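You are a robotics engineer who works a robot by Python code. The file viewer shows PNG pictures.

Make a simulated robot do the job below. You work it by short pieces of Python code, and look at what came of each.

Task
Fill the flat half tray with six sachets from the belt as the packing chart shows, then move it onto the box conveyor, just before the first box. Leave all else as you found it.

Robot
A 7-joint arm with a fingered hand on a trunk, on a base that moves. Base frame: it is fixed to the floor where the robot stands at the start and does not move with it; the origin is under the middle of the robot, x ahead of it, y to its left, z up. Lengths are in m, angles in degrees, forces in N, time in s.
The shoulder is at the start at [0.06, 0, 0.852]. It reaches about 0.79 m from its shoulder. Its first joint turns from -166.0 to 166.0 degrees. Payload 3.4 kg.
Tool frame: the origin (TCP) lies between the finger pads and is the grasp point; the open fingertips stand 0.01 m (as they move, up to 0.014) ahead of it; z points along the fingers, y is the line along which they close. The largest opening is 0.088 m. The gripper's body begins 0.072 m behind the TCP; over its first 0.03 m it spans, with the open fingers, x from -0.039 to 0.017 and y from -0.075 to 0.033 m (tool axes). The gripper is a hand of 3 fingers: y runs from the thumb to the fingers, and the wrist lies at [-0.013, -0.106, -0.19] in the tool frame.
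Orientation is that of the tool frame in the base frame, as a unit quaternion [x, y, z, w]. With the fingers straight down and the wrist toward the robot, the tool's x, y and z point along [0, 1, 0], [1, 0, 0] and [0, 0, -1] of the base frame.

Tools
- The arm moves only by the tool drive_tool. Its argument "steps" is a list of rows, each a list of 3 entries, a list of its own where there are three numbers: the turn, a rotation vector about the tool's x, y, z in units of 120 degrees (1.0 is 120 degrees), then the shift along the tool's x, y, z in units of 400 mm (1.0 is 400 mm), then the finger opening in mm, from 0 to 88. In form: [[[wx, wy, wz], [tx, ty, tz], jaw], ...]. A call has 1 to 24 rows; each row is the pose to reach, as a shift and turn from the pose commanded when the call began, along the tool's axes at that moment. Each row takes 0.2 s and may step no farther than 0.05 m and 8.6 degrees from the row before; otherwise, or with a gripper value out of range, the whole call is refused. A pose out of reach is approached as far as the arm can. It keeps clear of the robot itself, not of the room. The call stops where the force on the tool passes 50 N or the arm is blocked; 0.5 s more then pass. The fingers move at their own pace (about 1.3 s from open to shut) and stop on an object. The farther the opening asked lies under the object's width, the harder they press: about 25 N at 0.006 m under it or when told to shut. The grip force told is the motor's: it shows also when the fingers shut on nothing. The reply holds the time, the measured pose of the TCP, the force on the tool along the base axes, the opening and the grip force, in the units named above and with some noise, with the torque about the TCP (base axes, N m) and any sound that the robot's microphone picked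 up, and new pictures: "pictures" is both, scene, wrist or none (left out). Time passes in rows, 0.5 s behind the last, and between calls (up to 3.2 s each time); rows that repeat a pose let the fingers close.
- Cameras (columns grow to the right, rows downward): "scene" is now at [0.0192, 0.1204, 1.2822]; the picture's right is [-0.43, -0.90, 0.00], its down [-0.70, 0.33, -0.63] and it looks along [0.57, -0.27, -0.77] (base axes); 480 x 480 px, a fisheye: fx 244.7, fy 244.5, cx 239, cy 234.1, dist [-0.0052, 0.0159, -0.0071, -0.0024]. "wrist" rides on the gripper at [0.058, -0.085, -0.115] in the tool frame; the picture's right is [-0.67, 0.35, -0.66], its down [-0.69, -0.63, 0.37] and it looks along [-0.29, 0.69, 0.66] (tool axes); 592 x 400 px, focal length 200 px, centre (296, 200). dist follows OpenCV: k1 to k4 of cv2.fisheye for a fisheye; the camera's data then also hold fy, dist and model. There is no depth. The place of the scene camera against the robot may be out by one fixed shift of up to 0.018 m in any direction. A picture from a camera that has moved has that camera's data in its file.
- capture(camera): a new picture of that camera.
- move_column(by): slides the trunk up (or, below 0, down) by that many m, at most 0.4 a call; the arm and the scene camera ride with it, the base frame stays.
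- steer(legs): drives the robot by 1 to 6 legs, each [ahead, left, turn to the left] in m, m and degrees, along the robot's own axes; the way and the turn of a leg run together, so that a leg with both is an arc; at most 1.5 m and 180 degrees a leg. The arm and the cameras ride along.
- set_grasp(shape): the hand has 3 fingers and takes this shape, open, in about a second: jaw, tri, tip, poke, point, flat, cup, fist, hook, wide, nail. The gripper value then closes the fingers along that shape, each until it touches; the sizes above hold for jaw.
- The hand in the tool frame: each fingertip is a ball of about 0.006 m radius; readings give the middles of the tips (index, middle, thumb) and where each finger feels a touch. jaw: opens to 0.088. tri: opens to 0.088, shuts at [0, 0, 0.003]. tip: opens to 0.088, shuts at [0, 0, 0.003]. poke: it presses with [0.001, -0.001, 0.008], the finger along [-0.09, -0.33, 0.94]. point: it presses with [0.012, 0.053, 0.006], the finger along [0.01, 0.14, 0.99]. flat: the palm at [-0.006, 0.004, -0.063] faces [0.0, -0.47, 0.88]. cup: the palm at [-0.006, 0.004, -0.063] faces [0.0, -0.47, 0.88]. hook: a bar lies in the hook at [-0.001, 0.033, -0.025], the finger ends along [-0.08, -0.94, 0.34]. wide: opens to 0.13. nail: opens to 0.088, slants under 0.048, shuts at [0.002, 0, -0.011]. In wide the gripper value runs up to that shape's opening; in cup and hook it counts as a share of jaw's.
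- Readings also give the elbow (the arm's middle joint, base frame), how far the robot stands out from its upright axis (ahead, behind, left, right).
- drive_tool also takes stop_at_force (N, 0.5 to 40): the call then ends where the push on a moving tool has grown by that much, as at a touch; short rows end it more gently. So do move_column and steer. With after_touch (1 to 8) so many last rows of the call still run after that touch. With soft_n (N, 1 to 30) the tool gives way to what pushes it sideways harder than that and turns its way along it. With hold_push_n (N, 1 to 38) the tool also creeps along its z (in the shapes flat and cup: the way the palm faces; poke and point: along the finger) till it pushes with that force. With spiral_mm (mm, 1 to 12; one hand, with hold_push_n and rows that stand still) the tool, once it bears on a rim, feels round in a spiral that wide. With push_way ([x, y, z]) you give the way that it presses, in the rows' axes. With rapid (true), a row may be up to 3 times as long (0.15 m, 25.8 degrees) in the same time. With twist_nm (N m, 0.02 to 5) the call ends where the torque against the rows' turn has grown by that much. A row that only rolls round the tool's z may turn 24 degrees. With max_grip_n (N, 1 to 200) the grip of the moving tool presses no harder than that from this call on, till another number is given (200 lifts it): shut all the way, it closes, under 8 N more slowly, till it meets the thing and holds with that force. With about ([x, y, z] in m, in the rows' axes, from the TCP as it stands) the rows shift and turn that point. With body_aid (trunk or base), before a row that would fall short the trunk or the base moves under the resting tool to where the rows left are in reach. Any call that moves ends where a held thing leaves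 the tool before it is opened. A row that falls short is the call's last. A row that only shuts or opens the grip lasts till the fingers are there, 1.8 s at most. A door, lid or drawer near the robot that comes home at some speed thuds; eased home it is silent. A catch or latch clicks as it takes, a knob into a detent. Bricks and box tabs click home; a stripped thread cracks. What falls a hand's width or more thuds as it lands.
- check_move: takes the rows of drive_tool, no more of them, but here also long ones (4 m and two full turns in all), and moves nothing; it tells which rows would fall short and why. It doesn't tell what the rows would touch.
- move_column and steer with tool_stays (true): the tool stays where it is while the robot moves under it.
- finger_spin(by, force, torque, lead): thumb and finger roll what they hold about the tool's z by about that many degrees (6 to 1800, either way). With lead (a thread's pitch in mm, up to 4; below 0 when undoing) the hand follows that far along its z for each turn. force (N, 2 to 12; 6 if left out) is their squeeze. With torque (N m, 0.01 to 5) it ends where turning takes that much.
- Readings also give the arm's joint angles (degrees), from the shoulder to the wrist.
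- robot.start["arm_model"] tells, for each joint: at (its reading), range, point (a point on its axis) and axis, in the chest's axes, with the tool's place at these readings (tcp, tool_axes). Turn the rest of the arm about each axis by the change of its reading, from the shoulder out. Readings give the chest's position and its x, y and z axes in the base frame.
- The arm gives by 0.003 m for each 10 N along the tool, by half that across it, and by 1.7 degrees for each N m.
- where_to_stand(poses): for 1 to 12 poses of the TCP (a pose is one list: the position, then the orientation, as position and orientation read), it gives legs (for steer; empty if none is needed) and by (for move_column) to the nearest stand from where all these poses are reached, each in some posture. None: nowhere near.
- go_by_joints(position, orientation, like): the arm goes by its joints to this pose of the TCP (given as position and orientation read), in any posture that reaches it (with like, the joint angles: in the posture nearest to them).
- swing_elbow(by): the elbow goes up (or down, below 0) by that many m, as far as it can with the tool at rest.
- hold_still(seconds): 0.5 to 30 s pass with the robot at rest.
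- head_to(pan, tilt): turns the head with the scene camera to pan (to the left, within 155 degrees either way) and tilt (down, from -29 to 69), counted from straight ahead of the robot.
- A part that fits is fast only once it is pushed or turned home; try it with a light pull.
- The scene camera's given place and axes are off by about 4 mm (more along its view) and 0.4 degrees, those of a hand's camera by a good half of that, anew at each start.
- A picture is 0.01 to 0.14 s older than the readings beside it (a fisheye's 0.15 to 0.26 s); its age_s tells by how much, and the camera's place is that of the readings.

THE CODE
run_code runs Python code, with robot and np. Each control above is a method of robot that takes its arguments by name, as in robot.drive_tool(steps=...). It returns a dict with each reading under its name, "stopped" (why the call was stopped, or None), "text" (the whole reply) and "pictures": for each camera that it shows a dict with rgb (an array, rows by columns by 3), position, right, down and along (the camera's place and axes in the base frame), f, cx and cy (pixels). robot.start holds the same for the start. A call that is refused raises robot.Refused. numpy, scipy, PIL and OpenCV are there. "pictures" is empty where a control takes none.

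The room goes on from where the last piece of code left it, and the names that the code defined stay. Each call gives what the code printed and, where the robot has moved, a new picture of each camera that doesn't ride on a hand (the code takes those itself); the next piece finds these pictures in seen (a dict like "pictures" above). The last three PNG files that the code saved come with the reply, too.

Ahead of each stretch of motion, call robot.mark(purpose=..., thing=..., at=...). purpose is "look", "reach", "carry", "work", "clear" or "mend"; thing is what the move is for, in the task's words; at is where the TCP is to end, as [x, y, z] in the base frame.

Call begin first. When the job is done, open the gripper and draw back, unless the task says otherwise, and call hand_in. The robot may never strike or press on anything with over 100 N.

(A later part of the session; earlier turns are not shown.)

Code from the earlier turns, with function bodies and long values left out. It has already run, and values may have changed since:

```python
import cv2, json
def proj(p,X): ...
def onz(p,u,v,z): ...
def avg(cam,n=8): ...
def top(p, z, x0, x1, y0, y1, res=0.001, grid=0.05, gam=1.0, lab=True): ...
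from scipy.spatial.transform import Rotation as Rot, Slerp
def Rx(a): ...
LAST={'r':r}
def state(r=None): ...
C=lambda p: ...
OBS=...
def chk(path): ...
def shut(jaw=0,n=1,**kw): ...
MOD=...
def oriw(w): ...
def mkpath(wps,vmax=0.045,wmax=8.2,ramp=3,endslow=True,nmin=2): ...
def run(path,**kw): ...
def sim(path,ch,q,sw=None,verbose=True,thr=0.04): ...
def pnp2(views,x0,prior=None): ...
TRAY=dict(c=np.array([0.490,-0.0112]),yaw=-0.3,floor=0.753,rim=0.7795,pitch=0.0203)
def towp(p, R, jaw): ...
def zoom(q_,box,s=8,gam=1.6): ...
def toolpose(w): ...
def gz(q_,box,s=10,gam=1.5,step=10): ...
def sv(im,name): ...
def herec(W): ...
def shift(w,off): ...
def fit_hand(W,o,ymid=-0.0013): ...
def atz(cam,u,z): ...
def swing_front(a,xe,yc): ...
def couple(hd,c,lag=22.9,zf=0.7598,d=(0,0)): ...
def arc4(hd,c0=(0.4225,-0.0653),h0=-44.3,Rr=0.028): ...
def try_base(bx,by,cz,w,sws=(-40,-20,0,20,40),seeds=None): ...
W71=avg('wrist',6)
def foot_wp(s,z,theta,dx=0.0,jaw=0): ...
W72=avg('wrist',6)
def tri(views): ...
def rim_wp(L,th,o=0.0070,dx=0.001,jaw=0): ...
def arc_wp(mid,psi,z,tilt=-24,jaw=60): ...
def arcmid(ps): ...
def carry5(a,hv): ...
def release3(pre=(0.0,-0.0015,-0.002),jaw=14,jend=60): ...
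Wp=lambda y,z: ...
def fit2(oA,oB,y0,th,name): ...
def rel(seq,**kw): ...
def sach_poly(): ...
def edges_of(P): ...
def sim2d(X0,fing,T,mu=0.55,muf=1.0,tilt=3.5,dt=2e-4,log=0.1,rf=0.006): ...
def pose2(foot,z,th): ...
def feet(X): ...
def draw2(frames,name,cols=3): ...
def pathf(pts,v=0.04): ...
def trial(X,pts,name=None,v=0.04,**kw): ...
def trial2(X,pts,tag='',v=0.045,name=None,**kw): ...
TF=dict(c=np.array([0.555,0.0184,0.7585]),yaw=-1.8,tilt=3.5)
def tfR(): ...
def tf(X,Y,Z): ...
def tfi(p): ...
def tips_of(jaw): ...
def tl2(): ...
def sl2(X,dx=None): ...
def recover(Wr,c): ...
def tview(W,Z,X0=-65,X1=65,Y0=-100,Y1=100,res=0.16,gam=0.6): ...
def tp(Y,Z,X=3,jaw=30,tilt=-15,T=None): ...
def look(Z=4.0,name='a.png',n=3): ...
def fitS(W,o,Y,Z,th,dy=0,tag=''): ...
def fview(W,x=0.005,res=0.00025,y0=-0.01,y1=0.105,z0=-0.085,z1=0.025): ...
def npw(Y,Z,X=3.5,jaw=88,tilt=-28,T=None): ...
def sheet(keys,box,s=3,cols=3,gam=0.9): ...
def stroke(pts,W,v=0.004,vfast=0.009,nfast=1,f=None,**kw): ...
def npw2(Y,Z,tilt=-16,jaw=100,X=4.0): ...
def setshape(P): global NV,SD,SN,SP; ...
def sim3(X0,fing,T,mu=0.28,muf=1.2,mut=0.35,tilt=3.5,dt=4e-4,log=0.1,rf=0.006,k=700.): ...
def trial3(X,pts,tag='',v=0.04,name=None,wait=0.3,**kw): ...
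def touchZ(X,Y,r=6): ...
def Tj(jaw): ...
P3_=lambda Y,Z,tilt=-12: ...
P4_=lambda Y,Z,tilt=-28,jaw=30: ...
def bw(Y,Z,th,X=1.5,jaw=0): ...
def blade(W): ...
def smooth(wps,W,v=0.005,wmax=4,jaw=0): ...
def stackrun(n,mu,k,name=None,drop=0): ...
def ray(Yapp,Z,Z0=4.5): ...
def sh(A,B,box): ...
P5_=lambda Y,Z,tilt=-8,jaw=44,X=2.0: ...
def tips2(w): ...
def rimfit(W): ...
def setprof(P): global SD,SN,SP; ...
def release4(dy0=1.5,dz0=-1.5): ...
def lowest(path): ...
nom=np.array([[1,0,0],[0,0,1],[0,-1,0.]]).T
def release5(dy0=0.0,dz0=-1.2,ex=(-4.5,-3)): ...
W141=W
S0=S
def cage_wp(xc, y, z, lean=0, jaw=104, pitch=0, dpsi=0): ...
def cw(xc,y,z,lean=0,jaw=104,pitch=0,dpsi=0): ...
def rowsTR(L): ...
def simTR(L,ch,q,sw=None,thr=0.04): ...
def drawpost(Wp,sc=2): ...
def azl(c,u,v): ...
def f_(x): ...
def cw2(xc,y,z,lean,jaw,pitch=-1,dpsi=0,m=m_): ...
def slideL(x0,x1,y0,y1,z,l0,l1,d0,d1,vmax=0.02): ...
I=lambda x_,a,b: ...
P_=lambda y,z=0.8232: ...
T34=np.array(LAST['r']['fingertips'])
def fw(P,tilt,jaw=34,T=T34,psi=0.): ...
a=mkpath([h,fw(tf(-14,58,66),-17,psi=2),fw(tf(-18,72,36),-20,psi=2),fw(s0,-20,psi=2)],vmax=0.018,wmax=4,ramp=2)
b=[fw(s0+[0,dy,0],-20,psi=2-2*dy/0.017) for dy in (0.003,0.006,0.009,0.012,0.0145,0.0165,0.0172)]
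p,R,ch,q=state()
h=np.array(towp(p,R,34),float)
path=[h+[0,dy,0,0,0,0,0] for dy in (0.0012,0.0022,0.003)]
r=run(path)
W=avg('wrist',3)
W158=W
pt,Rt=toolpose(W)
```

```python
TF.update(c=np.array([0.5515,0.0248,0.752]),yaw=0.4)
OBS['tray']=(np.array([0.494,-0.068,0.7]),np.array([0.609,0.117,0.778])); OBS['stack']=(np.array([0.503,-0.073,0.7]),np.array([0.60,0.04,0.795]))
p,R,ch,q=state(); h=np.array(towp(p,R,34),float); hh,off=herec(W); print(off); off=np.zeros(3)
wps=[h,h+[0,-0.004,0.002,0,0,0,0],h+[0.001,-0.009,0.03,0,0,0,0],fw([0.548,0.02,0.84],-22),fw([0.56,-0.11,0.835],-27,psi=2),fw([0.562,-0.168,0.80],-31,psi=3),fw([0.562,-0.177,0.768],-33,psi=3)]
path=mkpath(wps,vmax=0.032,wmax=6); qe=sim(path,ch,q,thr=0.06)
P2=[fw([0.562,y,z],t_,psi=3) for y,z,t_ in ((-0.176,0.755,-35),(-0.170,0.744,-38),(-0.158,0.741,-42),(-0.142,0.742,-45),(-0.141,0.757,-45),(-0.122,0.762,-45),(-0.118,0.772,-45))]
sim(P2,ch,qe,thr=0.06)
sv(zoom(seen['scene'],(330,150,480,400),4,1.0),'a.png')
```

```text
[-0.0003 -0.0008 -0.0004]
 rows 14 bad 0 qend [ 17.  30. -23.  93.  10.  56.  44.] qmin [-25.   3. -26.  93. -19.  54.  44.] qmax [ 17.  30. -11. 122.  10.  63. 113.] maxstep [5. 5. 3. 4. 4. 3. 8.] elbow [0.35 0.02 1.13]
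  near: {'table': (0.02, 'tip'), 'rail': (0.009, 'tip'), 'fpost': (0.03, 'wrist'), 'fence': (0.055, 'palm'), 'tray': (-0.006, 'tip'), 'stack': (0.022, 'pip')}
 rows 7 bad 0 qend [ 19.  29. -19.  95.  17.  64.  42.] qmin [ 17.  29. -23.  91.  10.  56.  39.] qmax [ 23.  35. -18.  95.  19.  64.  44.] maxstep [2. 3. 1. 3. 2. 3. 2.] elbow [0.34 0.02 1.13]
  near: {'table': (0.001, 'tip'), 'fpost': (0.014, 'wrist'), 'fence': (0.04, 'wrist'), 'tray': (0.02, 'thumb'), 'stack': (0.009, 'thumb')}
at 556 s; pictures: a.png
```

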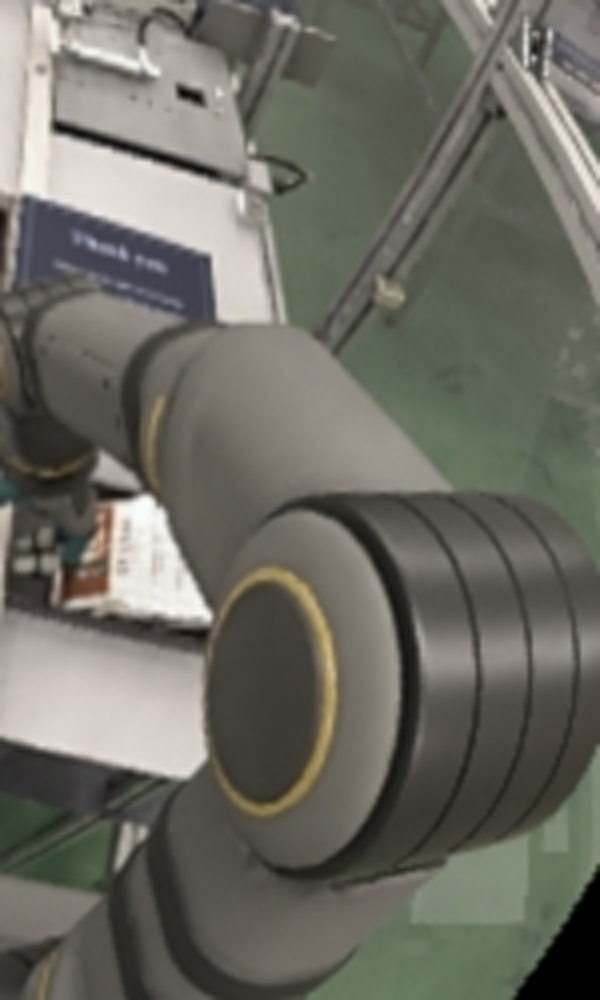

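```python
def drawbox(Wp,key,sc=2,z0=0.3,z1=1.3):
    c=C(Wp) if Wp.get('model')!='fisheye' else Wp; im=cv2.resize(Wp['rgb'],None,fx=sc,fy=sc,interpolation=cv2.INTER_CUBIC); im=np.ascontiguousarray((255*(im/255.)**0.7).astype(np.uint8))
    lo,hi=OBS[key]
    for x,y,col in ((lo[0],hi[1],(255,0,0)),(hi[0],hi[1],(0,255,0)),(hi[0],lo[1],(0,0,255)),(lo[0],lo[1],(255,255,0))):
        for z in np.arange(z0,z1,0.025):
            P=np.array([x,y,z])
            if (P-c['position'])@c['along']>0.02:
                u=(proj(c,P)+.5)*sc
                if np.all(np.abs(u)<5000): cv2.circle(im,(int(u[0]),int(u[1])),2,col,-1)
    return im
sv(drawbox(W141,'fpost'),'a.png'); sv(drawbox(W158,'fpost'),'b.png'); sv(drawbox(S0,'fpost',3,0,1.6)[400:1300,900:],'c.png')
```

```text
at 556 s; pictures: a.png, b.png, c.png
```

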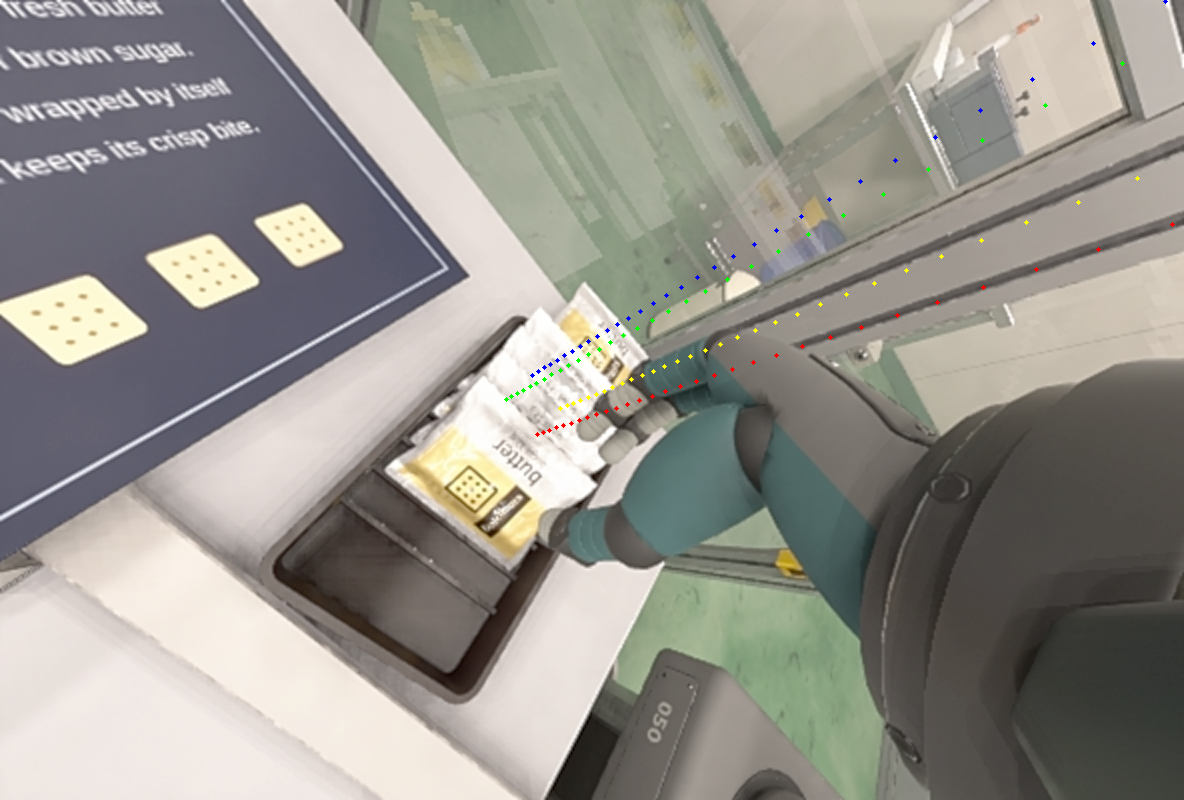

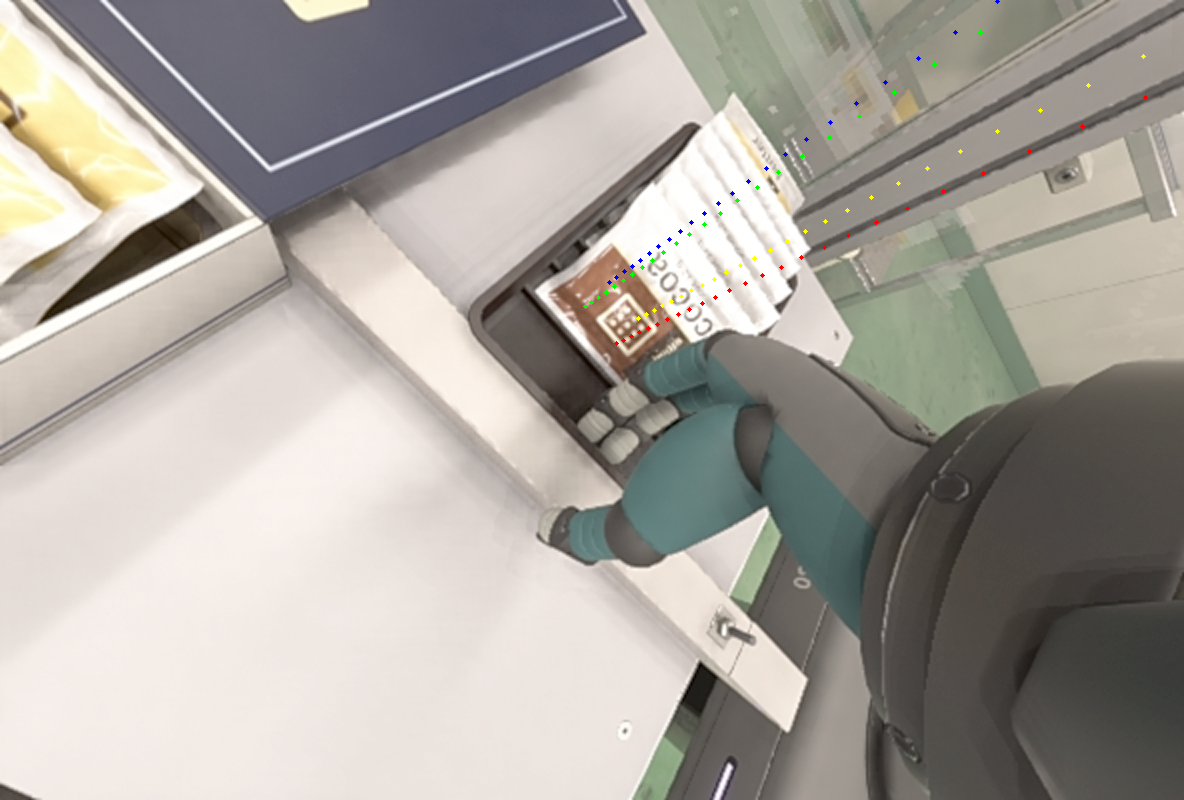

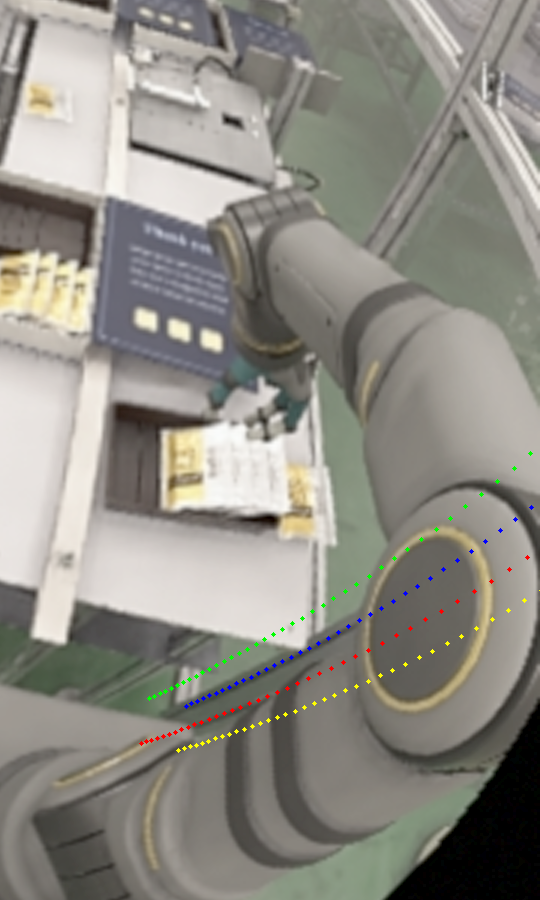

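```python
OBS['fpost']=(np.array([0.39,-0.36,0.]),np.array([0.485,-0.26,2.]))
robot.mark(purpose='mend',thing='butter sachet (#1) lying on the table edge',at=[0.562,-0.102,0.788])
t_=chk(path)['text']; assert 'every row' in t_
r=run(path); W=avg('wrist',5); W159=W; pt,Rt=toolpose(W); print('tips',np.round([pt+Rt@t_ for t_ in r['fingertips']],4),W['position'])
sv(gz(W,(170,130,380,340),5,1.3),'a.png'); sv(top(C(W),0.7567,0.48,0.64,-0.21,-0.04,0.0002,0.01,gam=1.3),'b.png')
```

```text
check: every row is in reach
fingertips at the last pose, as now bent (base frame): [[0.569, -0.175, 0.767], [0.554, -0.176, 0.767], [0.562, -0.137, 0.792]]
t 559.7 pos [0.5641, -0.1588, 0.7811] q [0.959, 0.026, -0.006, -0.283] F [-1.2, -0.4, 0.1] w 0.0335 gf 0.0 stopped None
   joints [13.4, 31.6, -28.2, 93.2, 13.6, 56.4, 41.8] elbow [0.3481, 0.0246, 1.1273] chest [0.1372, 0.0809, 0.9215] base [0.1362, 0.0791, -0.3]
   >> joints allow a turn about the tool's z of: [70.0, -160.0]
tips [[ 0.5707 -0.1774  0.7665]
 [ 0.5553 -0.1782  0.7658]
 [ 0.5632 -0.1395  0.79  ]] [ 0.6228 -0.1477  0.9231]
at 560 s; pictures: scene, a.png, b.png
```

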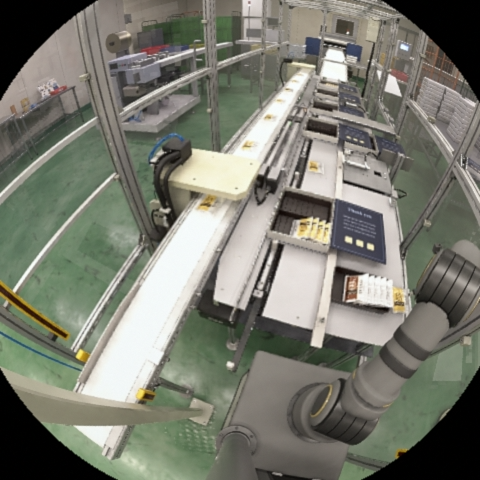

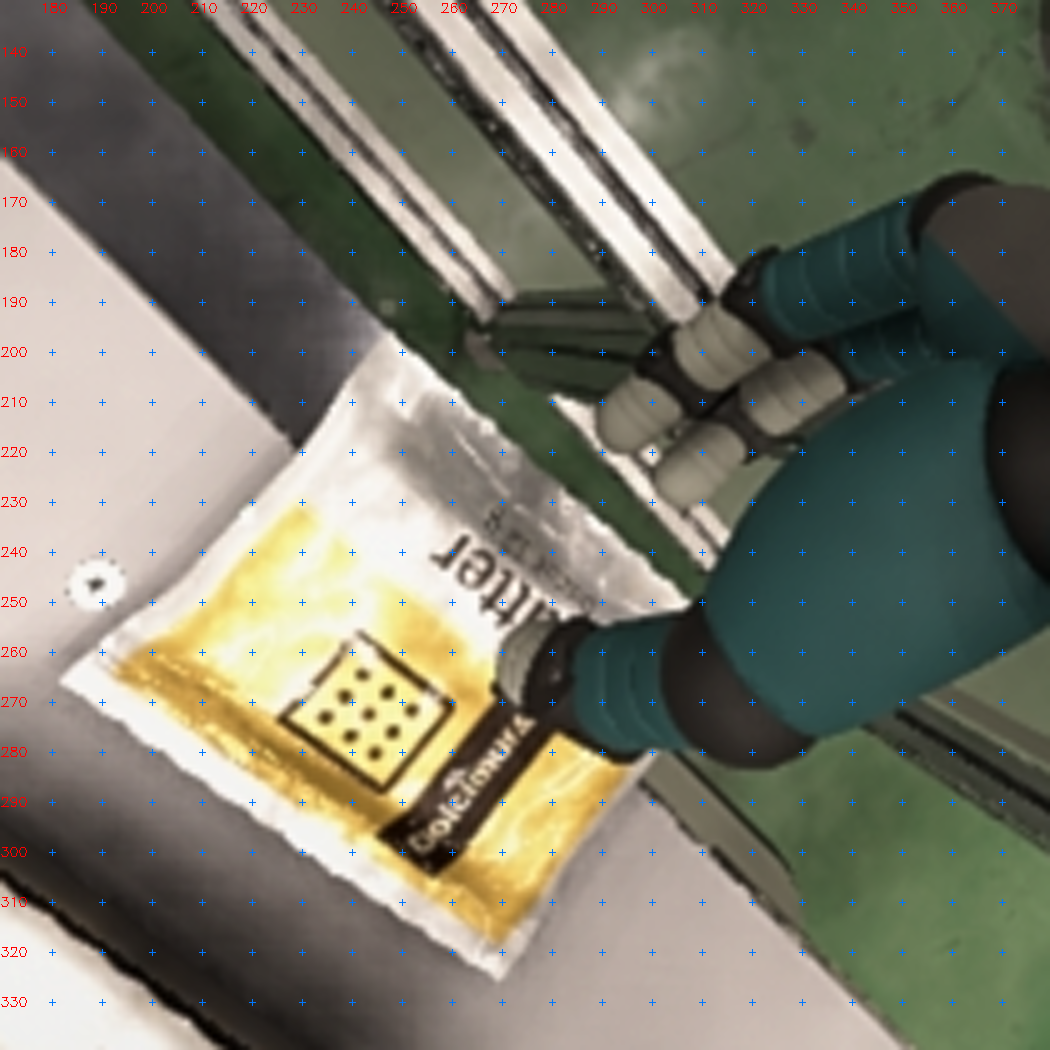

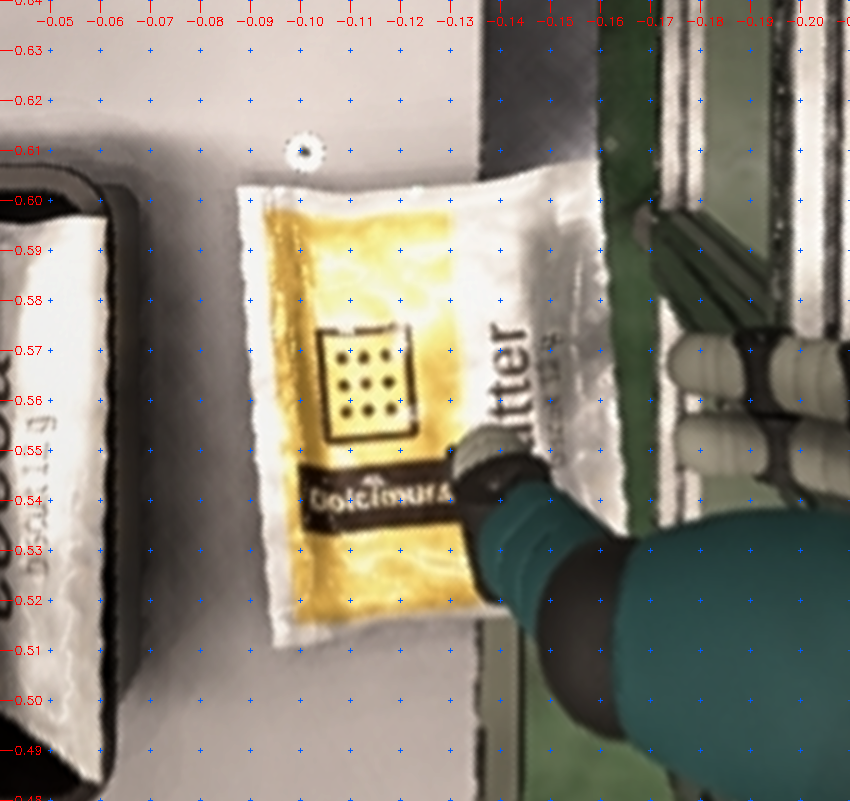

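```python
o={'c2':(181.4,265.8),'c1':(269.6,326.2),'c3':(246.6,196.0),'l2':(241.0,255.6),'l3':(260.6,270.4),'l4':(246.2,288.6),'l1':(225.2,273.2),'y3':(191.8,264.0),'y1':(270.0,317.6),'y4':(229.6,230.0),'b3':(256.6,304.8),'b4':(244.6,296.6)}
tE,RE=pnp2([(C(W),o,1)],np.array([0.56,-0.127,0.757,0,0,0.])); print(tE.round(4),Rot.from_matrix(RE).as_euler('xyz',degrees=True).round(1),{k:(tE+RE@MOD[k]).round(4).tolist() for k in('c1','c2','c3','c4')})
zt=tE[2]-0.0067
print('table edge',onz(C(W),np.array([200,229,330.]),np.array([190.3,220.3,315.]),zt).round(4))
ims=[top(C(w_),0.75,0.45,0.80,-0.25,-0.05,0.0005,0.02,gam=0.7) for w_ in (W159,W71,W72)]
sv(np.hstack(ims),'a.png'); print([np.round(C(w_)['position'],3) for w_ in (W159,W71,W72)])
```

```text
res [ 0.4  0.   0.2 -1.4 -0.2  0.5 -0.1 -0.  -0.  -0.  -0.7 -0.2  0.1  0.5 -0.6 -0.6  0.1  0.4  0.4 -0.9 -0.6 -0.   1.8  2.8]
[ 0.5587 -0.1272  0.7546] [ 0.5 -0.7  4.1] {'c1': [0.5094, -0.0948, 0.7543], 'c2': [0.6022, -0.0871, 0.7555], 'c3': [0.608, -0.1586, 0.755], 'c4': [0.5145, -0.1663, 0.7537]}
table edge [[ 0.6361 -0.1356  0.7479]
 [ 0.6024 -0.1346  0.7479]
 [ 0.4582 -0.1371  0.7479]]
[array([ 0.624, -0.146,  0.928]), array([ 0.506, -0.096,  0.987]), array([ 0.61 , -0.147,  0.977])]
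at 560 s; pictures: a.png
```

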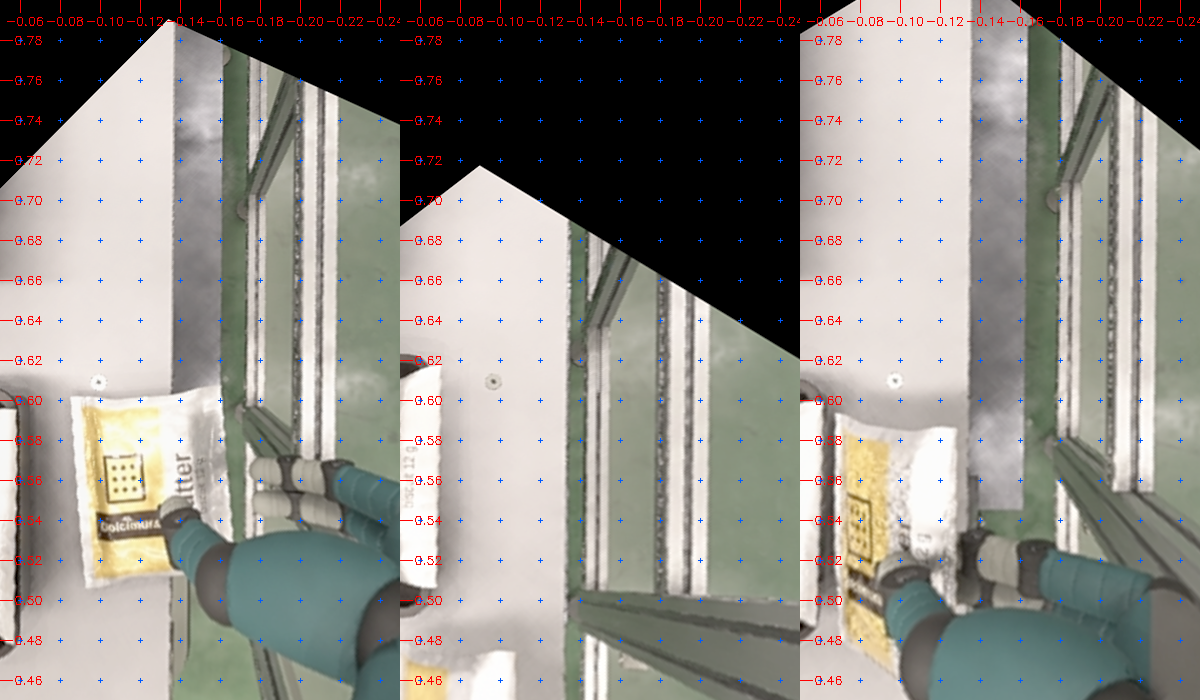

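```python
p,R,ch,q=state(); hh,off=herec(W); print(off)
T38=T34+np.array([[0,0.002,0],[0,0.002,0],[0,-0.002,0]]); xE=0.5595
fe=lambda y,z,t_=-45,ps=4,j=38: fw([xE,y,z],t_,j,T38,ps)
h=np.array(towp(p,R,34),float)
path=mkpath([h,fe(-0.178,0.753,-37),fe(-0.174,0.7415,-42),fe(-0.162,0.7395,-45),fe(-0.1470,0.7398)],vmax=0.010,wmax=4,ramp=2); sim(path,ch,q,thr=0.04)
for w in path: print([(w[:3]-off+oriw(w)@t_).round(4).tolist()[1:] for t_ in (0.5*(T38[0]+T38[1]),T38[2])],round(w[4],1))
r=run(path); W=avg('wrist',4); W160=W; pt,Rt=toolpose(W); print('tips',np.round([pt+Rt@t_ for t_ in r['fingertips']],4))
sv(gz(W,(190,150,380,330),6,1.3),'a.png'); sv(top(C(W),0.755,0.48,0.64,-0.21,-0.04,0.0002,0.01,gam=1.3),'b.png')
```

```text
[-0.0004  0.0014  0.0003]
 rows 7 bad 0 qend [ 20.  36. -23.  92.  21.  62.  35.] qmin [ 13.  32. -28.  88.  14.  56.  34.] qmax [ 22.  38. -23.  93.  22.  63.  42.] maxstep [3. 2. 2. 2. 2. 2. 3.] elbow [0.36 0.01 1.12]
  near: {'table': (0.005, 'tip'), 'fpost': (0.027, 'wrist'), 'fence': (0.024, 'wrist'), 'tray': (0.036, 'thumb'), 'stack': (0.031, 'thumb')}
[[-0.1791, 0.7608], [-0.138, 0.7878]] -34.2
[[-0.1778, 0.7519], [-0.1383, 0.781]] -37.4
[[-0.1753, 0.7433], [-0.1376, 0.7748]] -40.8
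[[-0.1685, 0.7401], [-0.1326, 0.7736]] -44.0
[[-0.1597, 0.7395], [-0.1244, 0.7736]] -45.0
[[-0.1512, 0.7396], [-0.1159, 0.7737]] -45.0
[[-0.147, 0.7398], [-0.1117, 0.7739]] -45.0
t 561.6 pos [0.5609, -0.1292, 0.7606] q [0.923, 0.032, -0.015, -0.384] F [-0.9, -0.2, -0.8] w 0.0371 gf 0.1 stopped None
   joints [19.5, 35.8, -22.8, 91.3, 21.5, 62.7, 35.7] elbow [0.359, 0.0064, 1.1148] chest [0.1372, 0.0809, 0.9215] base [0.1362, 0.0791, -0.3]
   >> joints allow a turn about the tool's z of: [60.0, -160.0]
tips [[ 0.5659 -0.1443  0.7402]
 [ 0.5512 -0.1453  0.7403]
 [ 0.5587 -0.1098  0.7758]]
at 562 s; pictures: scene, a.png, b.png
```

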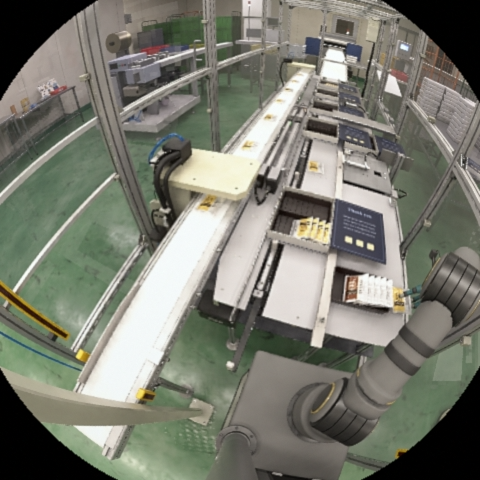

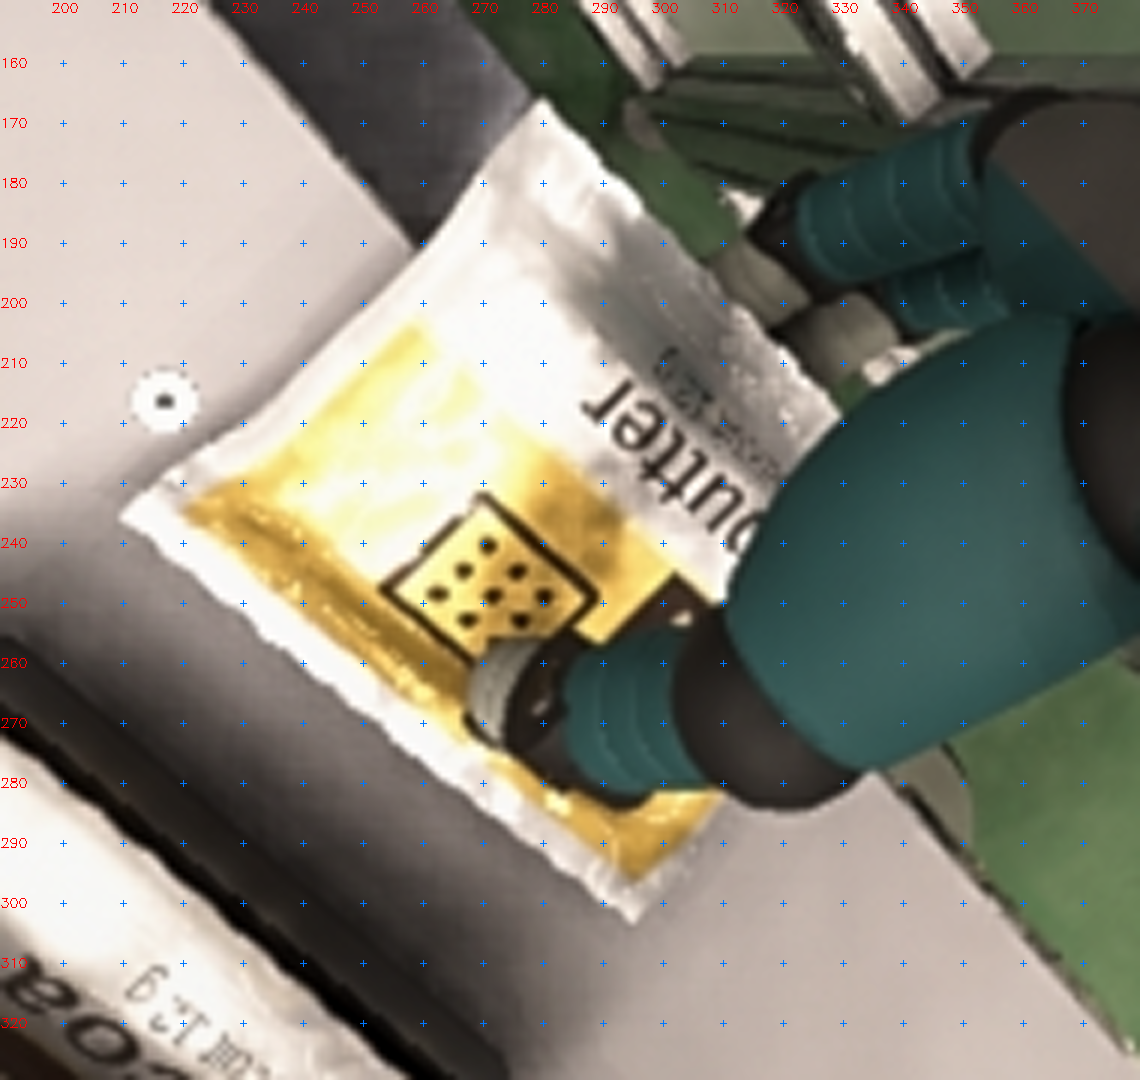

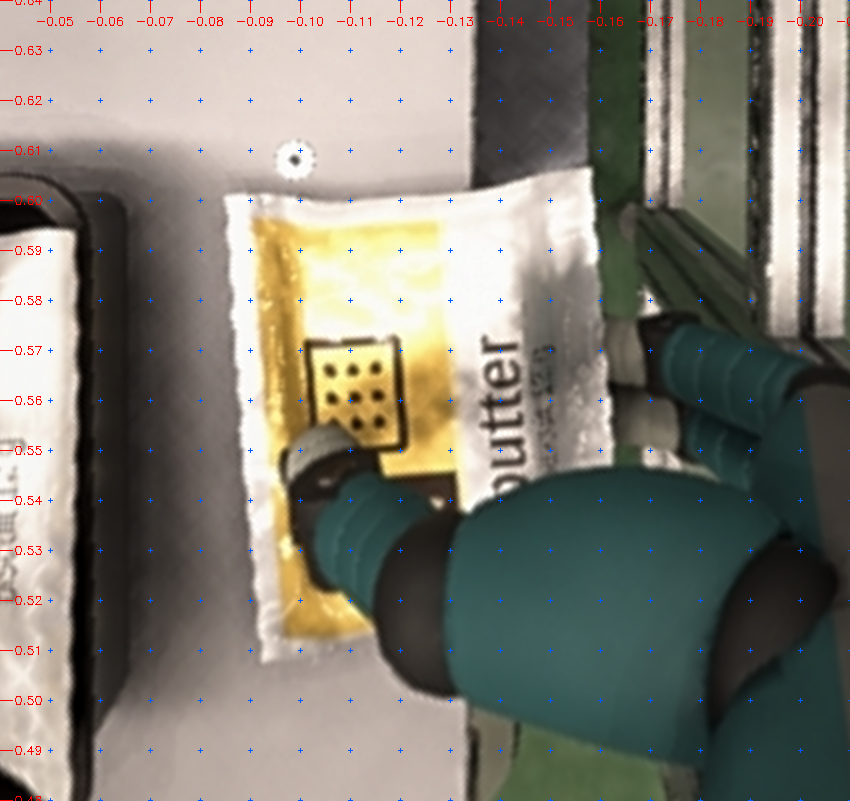

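```python
p,R,ch,q=state(); hh,off=herec(W); T38=np.array(LAST['r']['fingertips']); f0=pt+Rt@(0.5*(T38[0]+T38[1])); print(off,f0,T38)
seq=[(0,3,4),(0,6,4),(0,10,4),(0.8,14.5,4),(3,17.5,4),(8,19,3.5),(13.5,20.3,3),(19,21.5,2.5),(23.5,23.2,2),(26.5,26,1.5),(27.6,28.5,1.5)]
path=np.array([fw([0.5572,f0[1]+dy*1e-3,f0[2]+dz*1e-3],-45,38,T38,ps) for dy,dz,ps in seq]); sim(path,ch,q,thr=0.03)
r=run(path); W=avg('wrist',4); W161=W; pt,Rt=toolpose(W); print('tips',np.round([pt+Rt@t_ for t_ in r['fingertips']],4))
sv(gz(W,(190,150,380,330),6,1.3),'a.png'); sv(top(C(W),0.750,0.48,0.64,-0.19,-0.02,0.0002,0.01,gam=1.0),'b.png')
```

```text
[0.001  0.0001 0.0006] [ 0.5585 -0.1448  0.7402] [[ 0.005   0.0249  0.0031]
 [-0.0098  0.0248  0.003 ]
 [ 0.0001 -0.025   0.0028]]
 rows 11 bad 0 qend [ 15.  29. -24.  96.  20.  64.  42.] qmin [ 15.  29. -24.  91.  20.  63.  35.] qmax [ 20.  36. -23.  96.  22.  64.  42.] maxstep [1. 1. 0. 1. 0. 1. 1.] elbow [0.34 0.03 1.14]
  near: {'table': (0.003, 'tip'), 'tray': (0.021, 'thumb'), 'stack': (0.006, 'thumb')}
t 564.2 pos [0.5598, -0.1026, 0.7887] q [0.924, 0.009, -0.005, -0.383] F [0.5, 0.2, -0.4] w 0.037 gf 0.0 stopped None
   joints [15.0, 28.7, -23.9, 96.4, 19.6, 63.6, 42.1] elbow [0.3433, 0.0241, 1.1371] chest [0.1371, 0.081, 0.9215] base [0.1362, 0.0791, -0.3]
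   >> joints allow a turn about the tool's z of: [70.0, -170.0]
tips [[ 0.5648 -0.1168  0.7684]
 [ 0.55   -0.1172  0.7685]
 [ 0.5592 -0.082   0.804 ]]
at 564 s; pictures: scene, a.png, b.png
```

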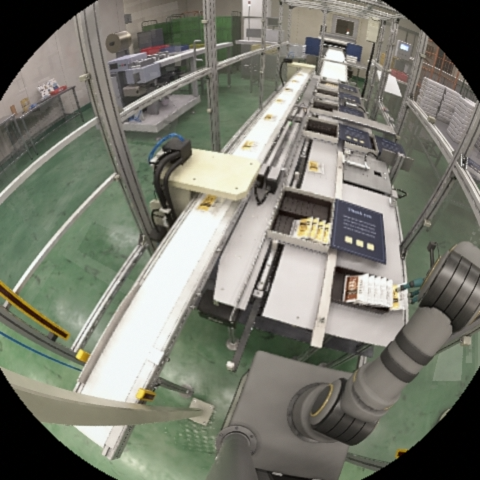

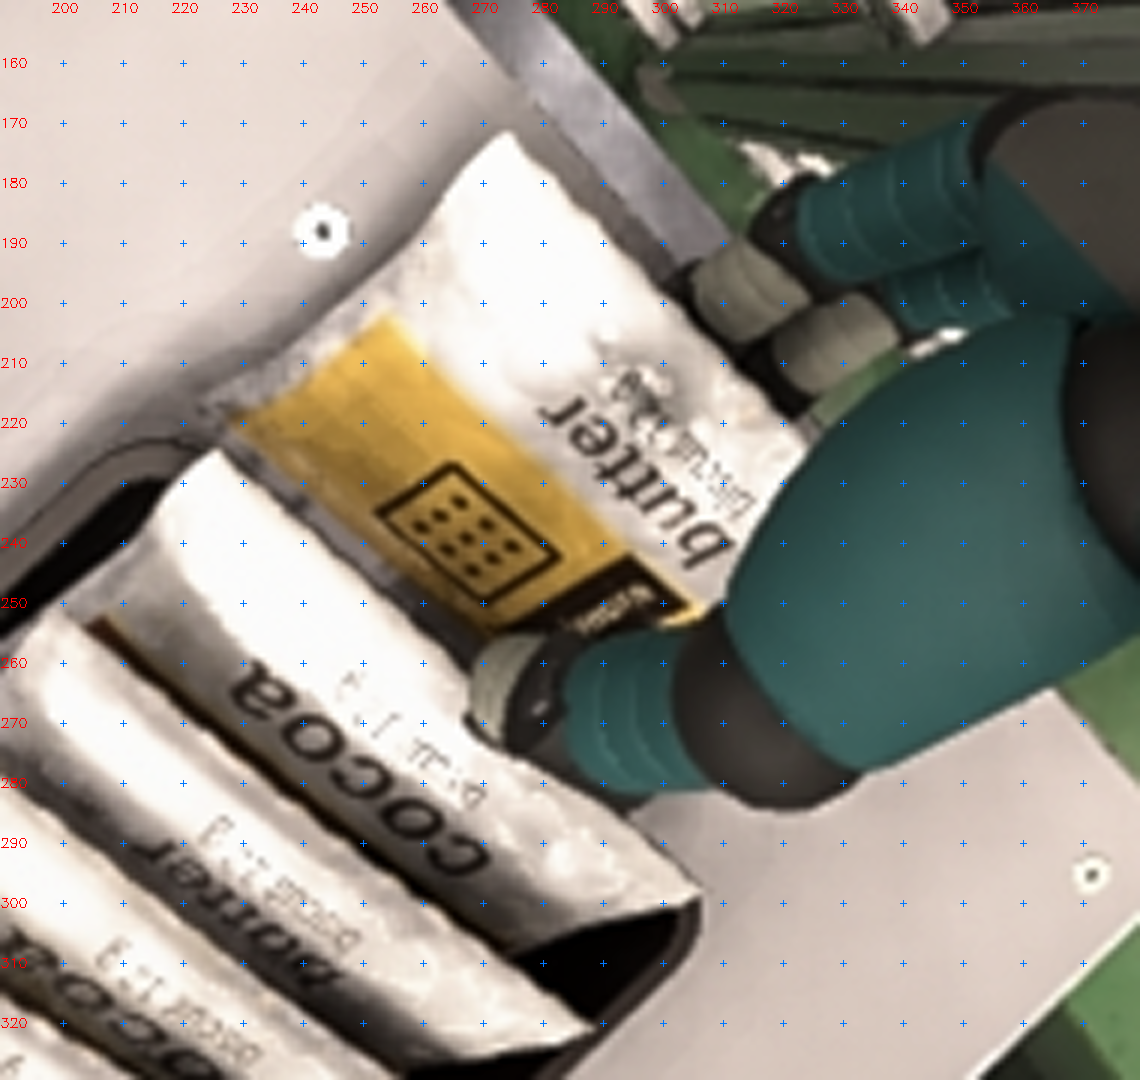

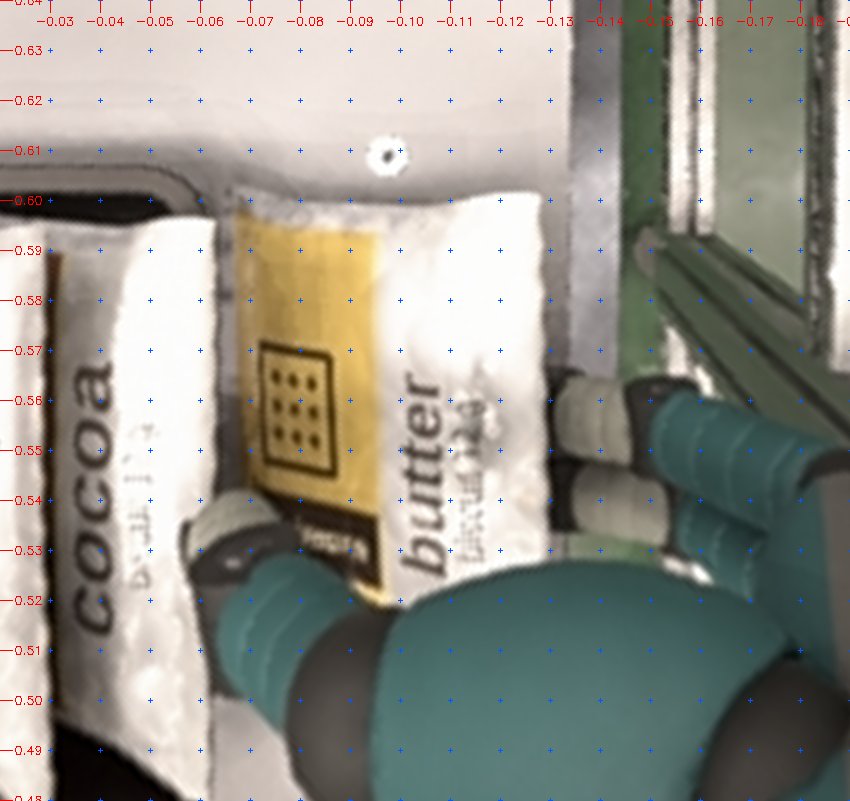

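```python
o={'c3':(274.0,171.0),'l2':(264.6,226.0),'l3':(283.0,242.4),'l4':(270.0,250.6),'l1':(251.6,235.0),'y3':(227.6,219.6),'y4':(254.2,201.0),'b1':(294.2,241.8),'b2':(304.6,250.6)}
tE,RE=pnp2([(C(W),o,1)],np.r_[0.557,-0.095,0.768,Rot.from_matrix(Rx(-32)).as_rotvec()]); print(tE.round(4),Rot.from_matrix(RE).as_euler('xyz',degrees=True).round(1),{k:(tE+RE@MOD[k]).round(4).tolist() for k in('c1','c2','c3','c4')})
ft_=tE+RE@[0,0.036,0]; mid=pt+Rt@[0,-0.002,0.003]; print('foot',ft_.round(4),'mid',mid.round(4),'s',np.linalg.norm((mid-ft_)[1:]),np.degrees(np.arctan2(mid[2]-ft_[2],ft_[1]-mid[1])))
```

```text
res [-0.8 -0.   0.4 -0.1  0.2 -0.2 -0.7  0.2  0.4  0.5 -0.4 -0.7  1.   0.2 -0.  -0.2 -0.   0.1]
[ 0.5575 -0.097   0.7688] [-29.4   1.3   1.3] {'c1': [0.5095, -0.0669, 0.7523], 'c2': [0.6026, -0.0638, 0.7496], 'c3': [0.6055, -0.1263, 0.7849], 'c4': [0.5117, -0.1293, 0.7875]}
foot [ 0.5563 -0.0656  0.7511] mid [ 0.5594 -0.0981  0.7875] s 0.048734765199004555 48.32239179598664
at 564 s; pictures: none, as the robot has not moved
```

```python
p,R,ch,q=state(); h=np.array(towp(p,R,38),float)
r=run([h+[-0.001,-0.003,0.002,0,0,0,0]])
r=shut(0,1,max_grip_n=3.2)
W=avg('wrist',4); W162=W
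sv(gz(W,(190,160,360,320),7,1.2),'a.png')
```

```text
t 564.9 pos [0.5584, -0.1048, 0.7903] q [0.924, 0.01, -0.005, -0.382] F [0.0, 0.0, -0.6] w 0.037 gf 0.3 stopped None
   joints [15.4, 28.7, -24.1, 96.0, 19.6, 64.0, 41.7] elbow [0.3383, 0.0267, 1.1352] chest [0.1372, 0.0809, 0.9215] base [0.1362, 0.0791, -0.3]
   >> joints allow a turn about the tool's z of: [70.0, -170.0]
t 566.9 pos [0.5582, -0.105, 0.7903] q [0.923, 0.01, -0.006, -0.384] F [-0.2, 0.1, 1.0] w 0.0058 gf 2.9 stopped None
   joints [15.4, 28.7, -24.1, 96.0, 19.6, 64.1, 41.7] elbow [0.3383, 0.0267, 1.1352] chest [0.1371, 0.0809, 0.9215] base [0.1362, 0.0791, -0.3]
   >> mean force: [-0.09, -0.26, 0.13]
   >> touch: [-, [-0.0094, 0.0024, 0.0041], [-0.0004, -0.0079, 0.0036]]
   >> joints allow a turn about the tool's z of: [70.0, -170.0]
   tips [[0.0044, 0.0085, 0.0031], [-0.0096, 0.0074, 0.0044], [0.0004, -0.0135, 0.0038]]
at 567 s; pictures: scene, a.png
```

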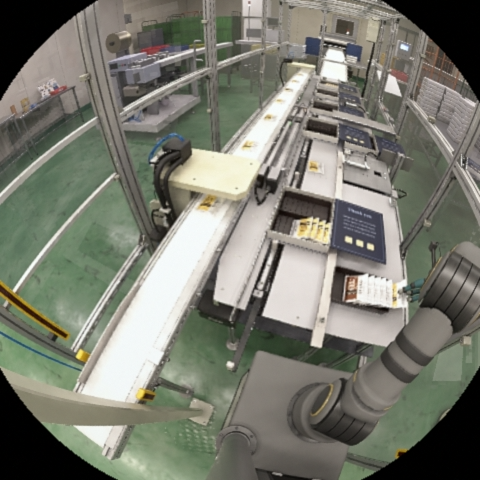

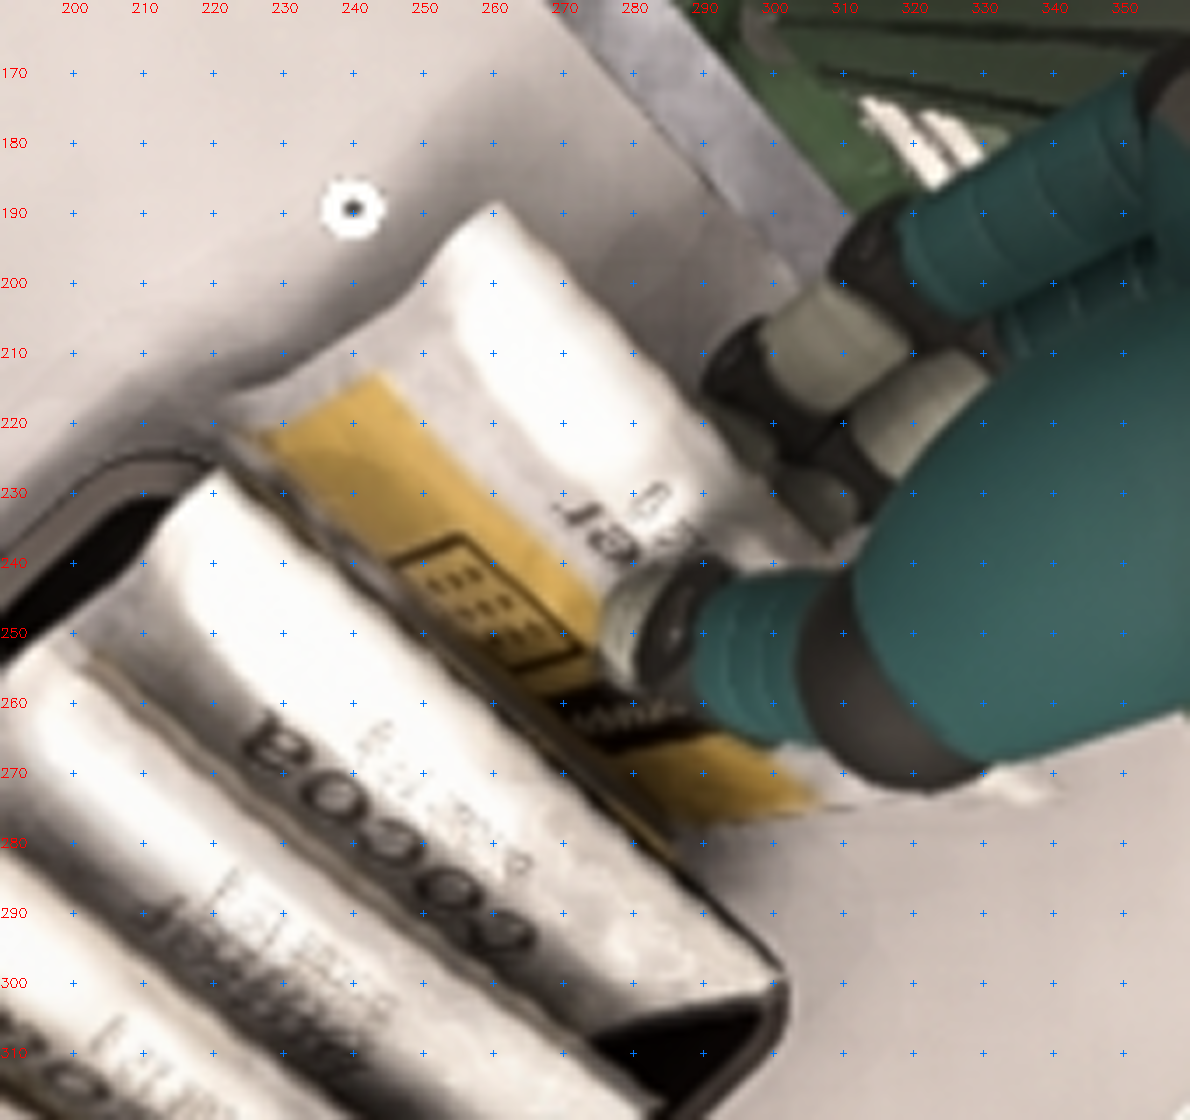

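```python
o={'c3':(260.4,188.2),'l2':(255.2,235.6),'l3':(273.4,252.6),'l4':(262.8,256.2),'l1':(245.0,239.8),'y4':(243.4,212.4),'y2':(306.8,273.6),'c4':(340.0,273.6),'c2':(219.6,217.4)}
TH,RH=fit_hand(W,o,-0.0028); pt,Rt=toolpose(W)
print({k:(pt+Rt@(TH+RH@MOD[k])).round(4).tolist() for k in('c1','c2','c3','c4')},Rot.from_matrix(Rt@RH).as_euler('xyz',degrees=True).round(1))
sv(top(C(W),0.778,0.48,0.63,-0.14,0.03,0.0002,0.01,gam=0.6),'a.png')
```

```text
res [-0.9  0.3 -0.  -0.4 -0.4 -0.4 -1.3 -1.  -0.1 -0.2  0.9  0.2  1.2  1.8  1.   0.9 -1.1  0.2  3.7]
centre in tool [-0.0014  0.0002  0.0223] rot vs nominal (sachet xyz) [-1.7  2.1 -1.3] pinch in sachet [ 0.0017 -0.0194  0.0025]
{'c1': [0.5104, -0.0649, 0.75], 'c2': [0.6036, -0.066, 0.7483], 'c3': [0.6037, -0.1154, 0.8004], 'c4': [0.5099, -0.1142, 0.802]} [-46.5   0.5  -1.1]
at 567 s; pictures: a.png
```

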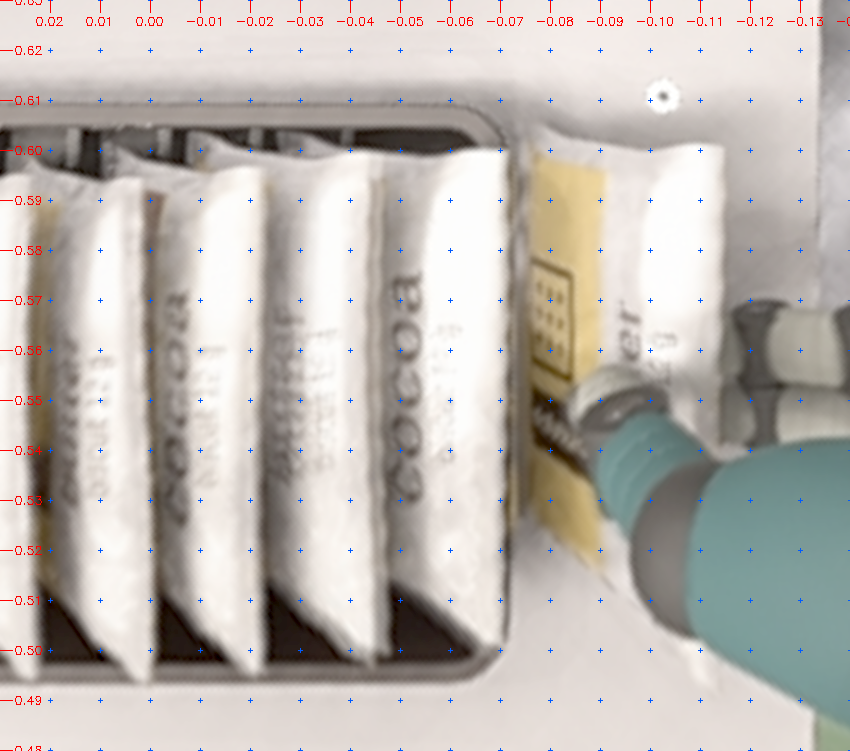

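```python
TRAY.update(c=np.array([0.5513,0.0208]),yaw=0.4,rim=0.778,floor=0.752)
RH=nom@Rot.from_euler('xyz',[0,0,-1.3],degrees=True).as_matrix(); TH=np.array([-0.0014,-0.002,0.0222])
p,R,ch,q=state(); hh,off=herec(W); print(off); h=np.array(towp(p,R,0),float)
hv=shift(foot_wp(-0.015,0.783,44.5,0.0005),off)
path=mkpath([h,h+[0,-0.007,0.009,0,0,0,0],shift(foot_wp(-0.013,0.771,45,0.002),off),hv],vmax=0.011,ramp=2); sim(path,ch,q,thr=0.03)
for w in path: print([(w[:3]-off+oriw(w)@(TH+RH@MOD[k])).round(4).tolist() for k in('c1','c2')])
robot.mark(purpose='carry',thing='butter sachet (#1) into slot 1',at=[float(a_) for a_ in foot_wp(0.038,0.7525,43)[:3]])
r=run(path); print(r['fingertips']); W=avg('wrist',6); W163=W
sv(gz(W,(170,165,360,330),6,1.2),'a.png'); sv(top(C(W),0.778,0.48,0.63,-0.14,0.03,0.0002,0.01,gam=0.6),'b.png')
```

```text
[-0.0006  0.0011 -0.0011]
 rows 5 bad 0 qend [ 18.  29. -25.  90.  19.  71.  40.] qmin [ 15.  29. -25.  90.  19.  64.  40.] qmax [ 18.  30. -24.  96.  20.  71.  42.] maxstep [1. 1. 0. 2. 0. 2. 0.] elbow [0.34 0.02 1.13]
  near: {'table': (0.027, 'tip'), 'stack': (0.019, 'thumb')}
[[0.5102, -0.0668, 0.7556], [0.6034, -0.0654, 0.7561]]
[[0.5099, -0.0741, 0.7628], [0.6031, -0.0727, 0.7631]]
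[[0.5079, -0.0828, 0.7685], [0.601, -0.0814, 0.7679]]
[[0.5063, -0.0866, 0.7778], [0.5994, -0.0852, 0.7771]]
[[0.5057, -0.0868, 0.7831], [0.5989, -0.0854, 0.7824]]
t 569.2 pos [0.5556, -0.1275, 0.8217] q [0.923, 0.008, -0.009, -0.385] F [-0.5, -0.3, 0.5] w 0.0044 gf 3.1 stopped None
   joints [17.9, 28.6, -25.2, 89.9, 18.6, 71.0, 40.5] elbow [0.3359, 0.0192, 1.1345] chest [0.1371, 0.0809, 0.9215] base [0.1362, 0.0791, -0.3]
   >> touch: [[0.0047, 0.0035, 0.0026], [-0.0092, 0.0018, 0.0038], [-0.0004, -0.0076, 0.0034]]
   >> joints allow a turn about the tool's z of: [60.0, -160.0]
[[0.0052, 0.0064, 0.0035], [-0.0087, 0.0074, 0.0045], [0.0001, -0.0126, 0.0031]]
at 569 s; pictures: scene, a.png, b.png
```

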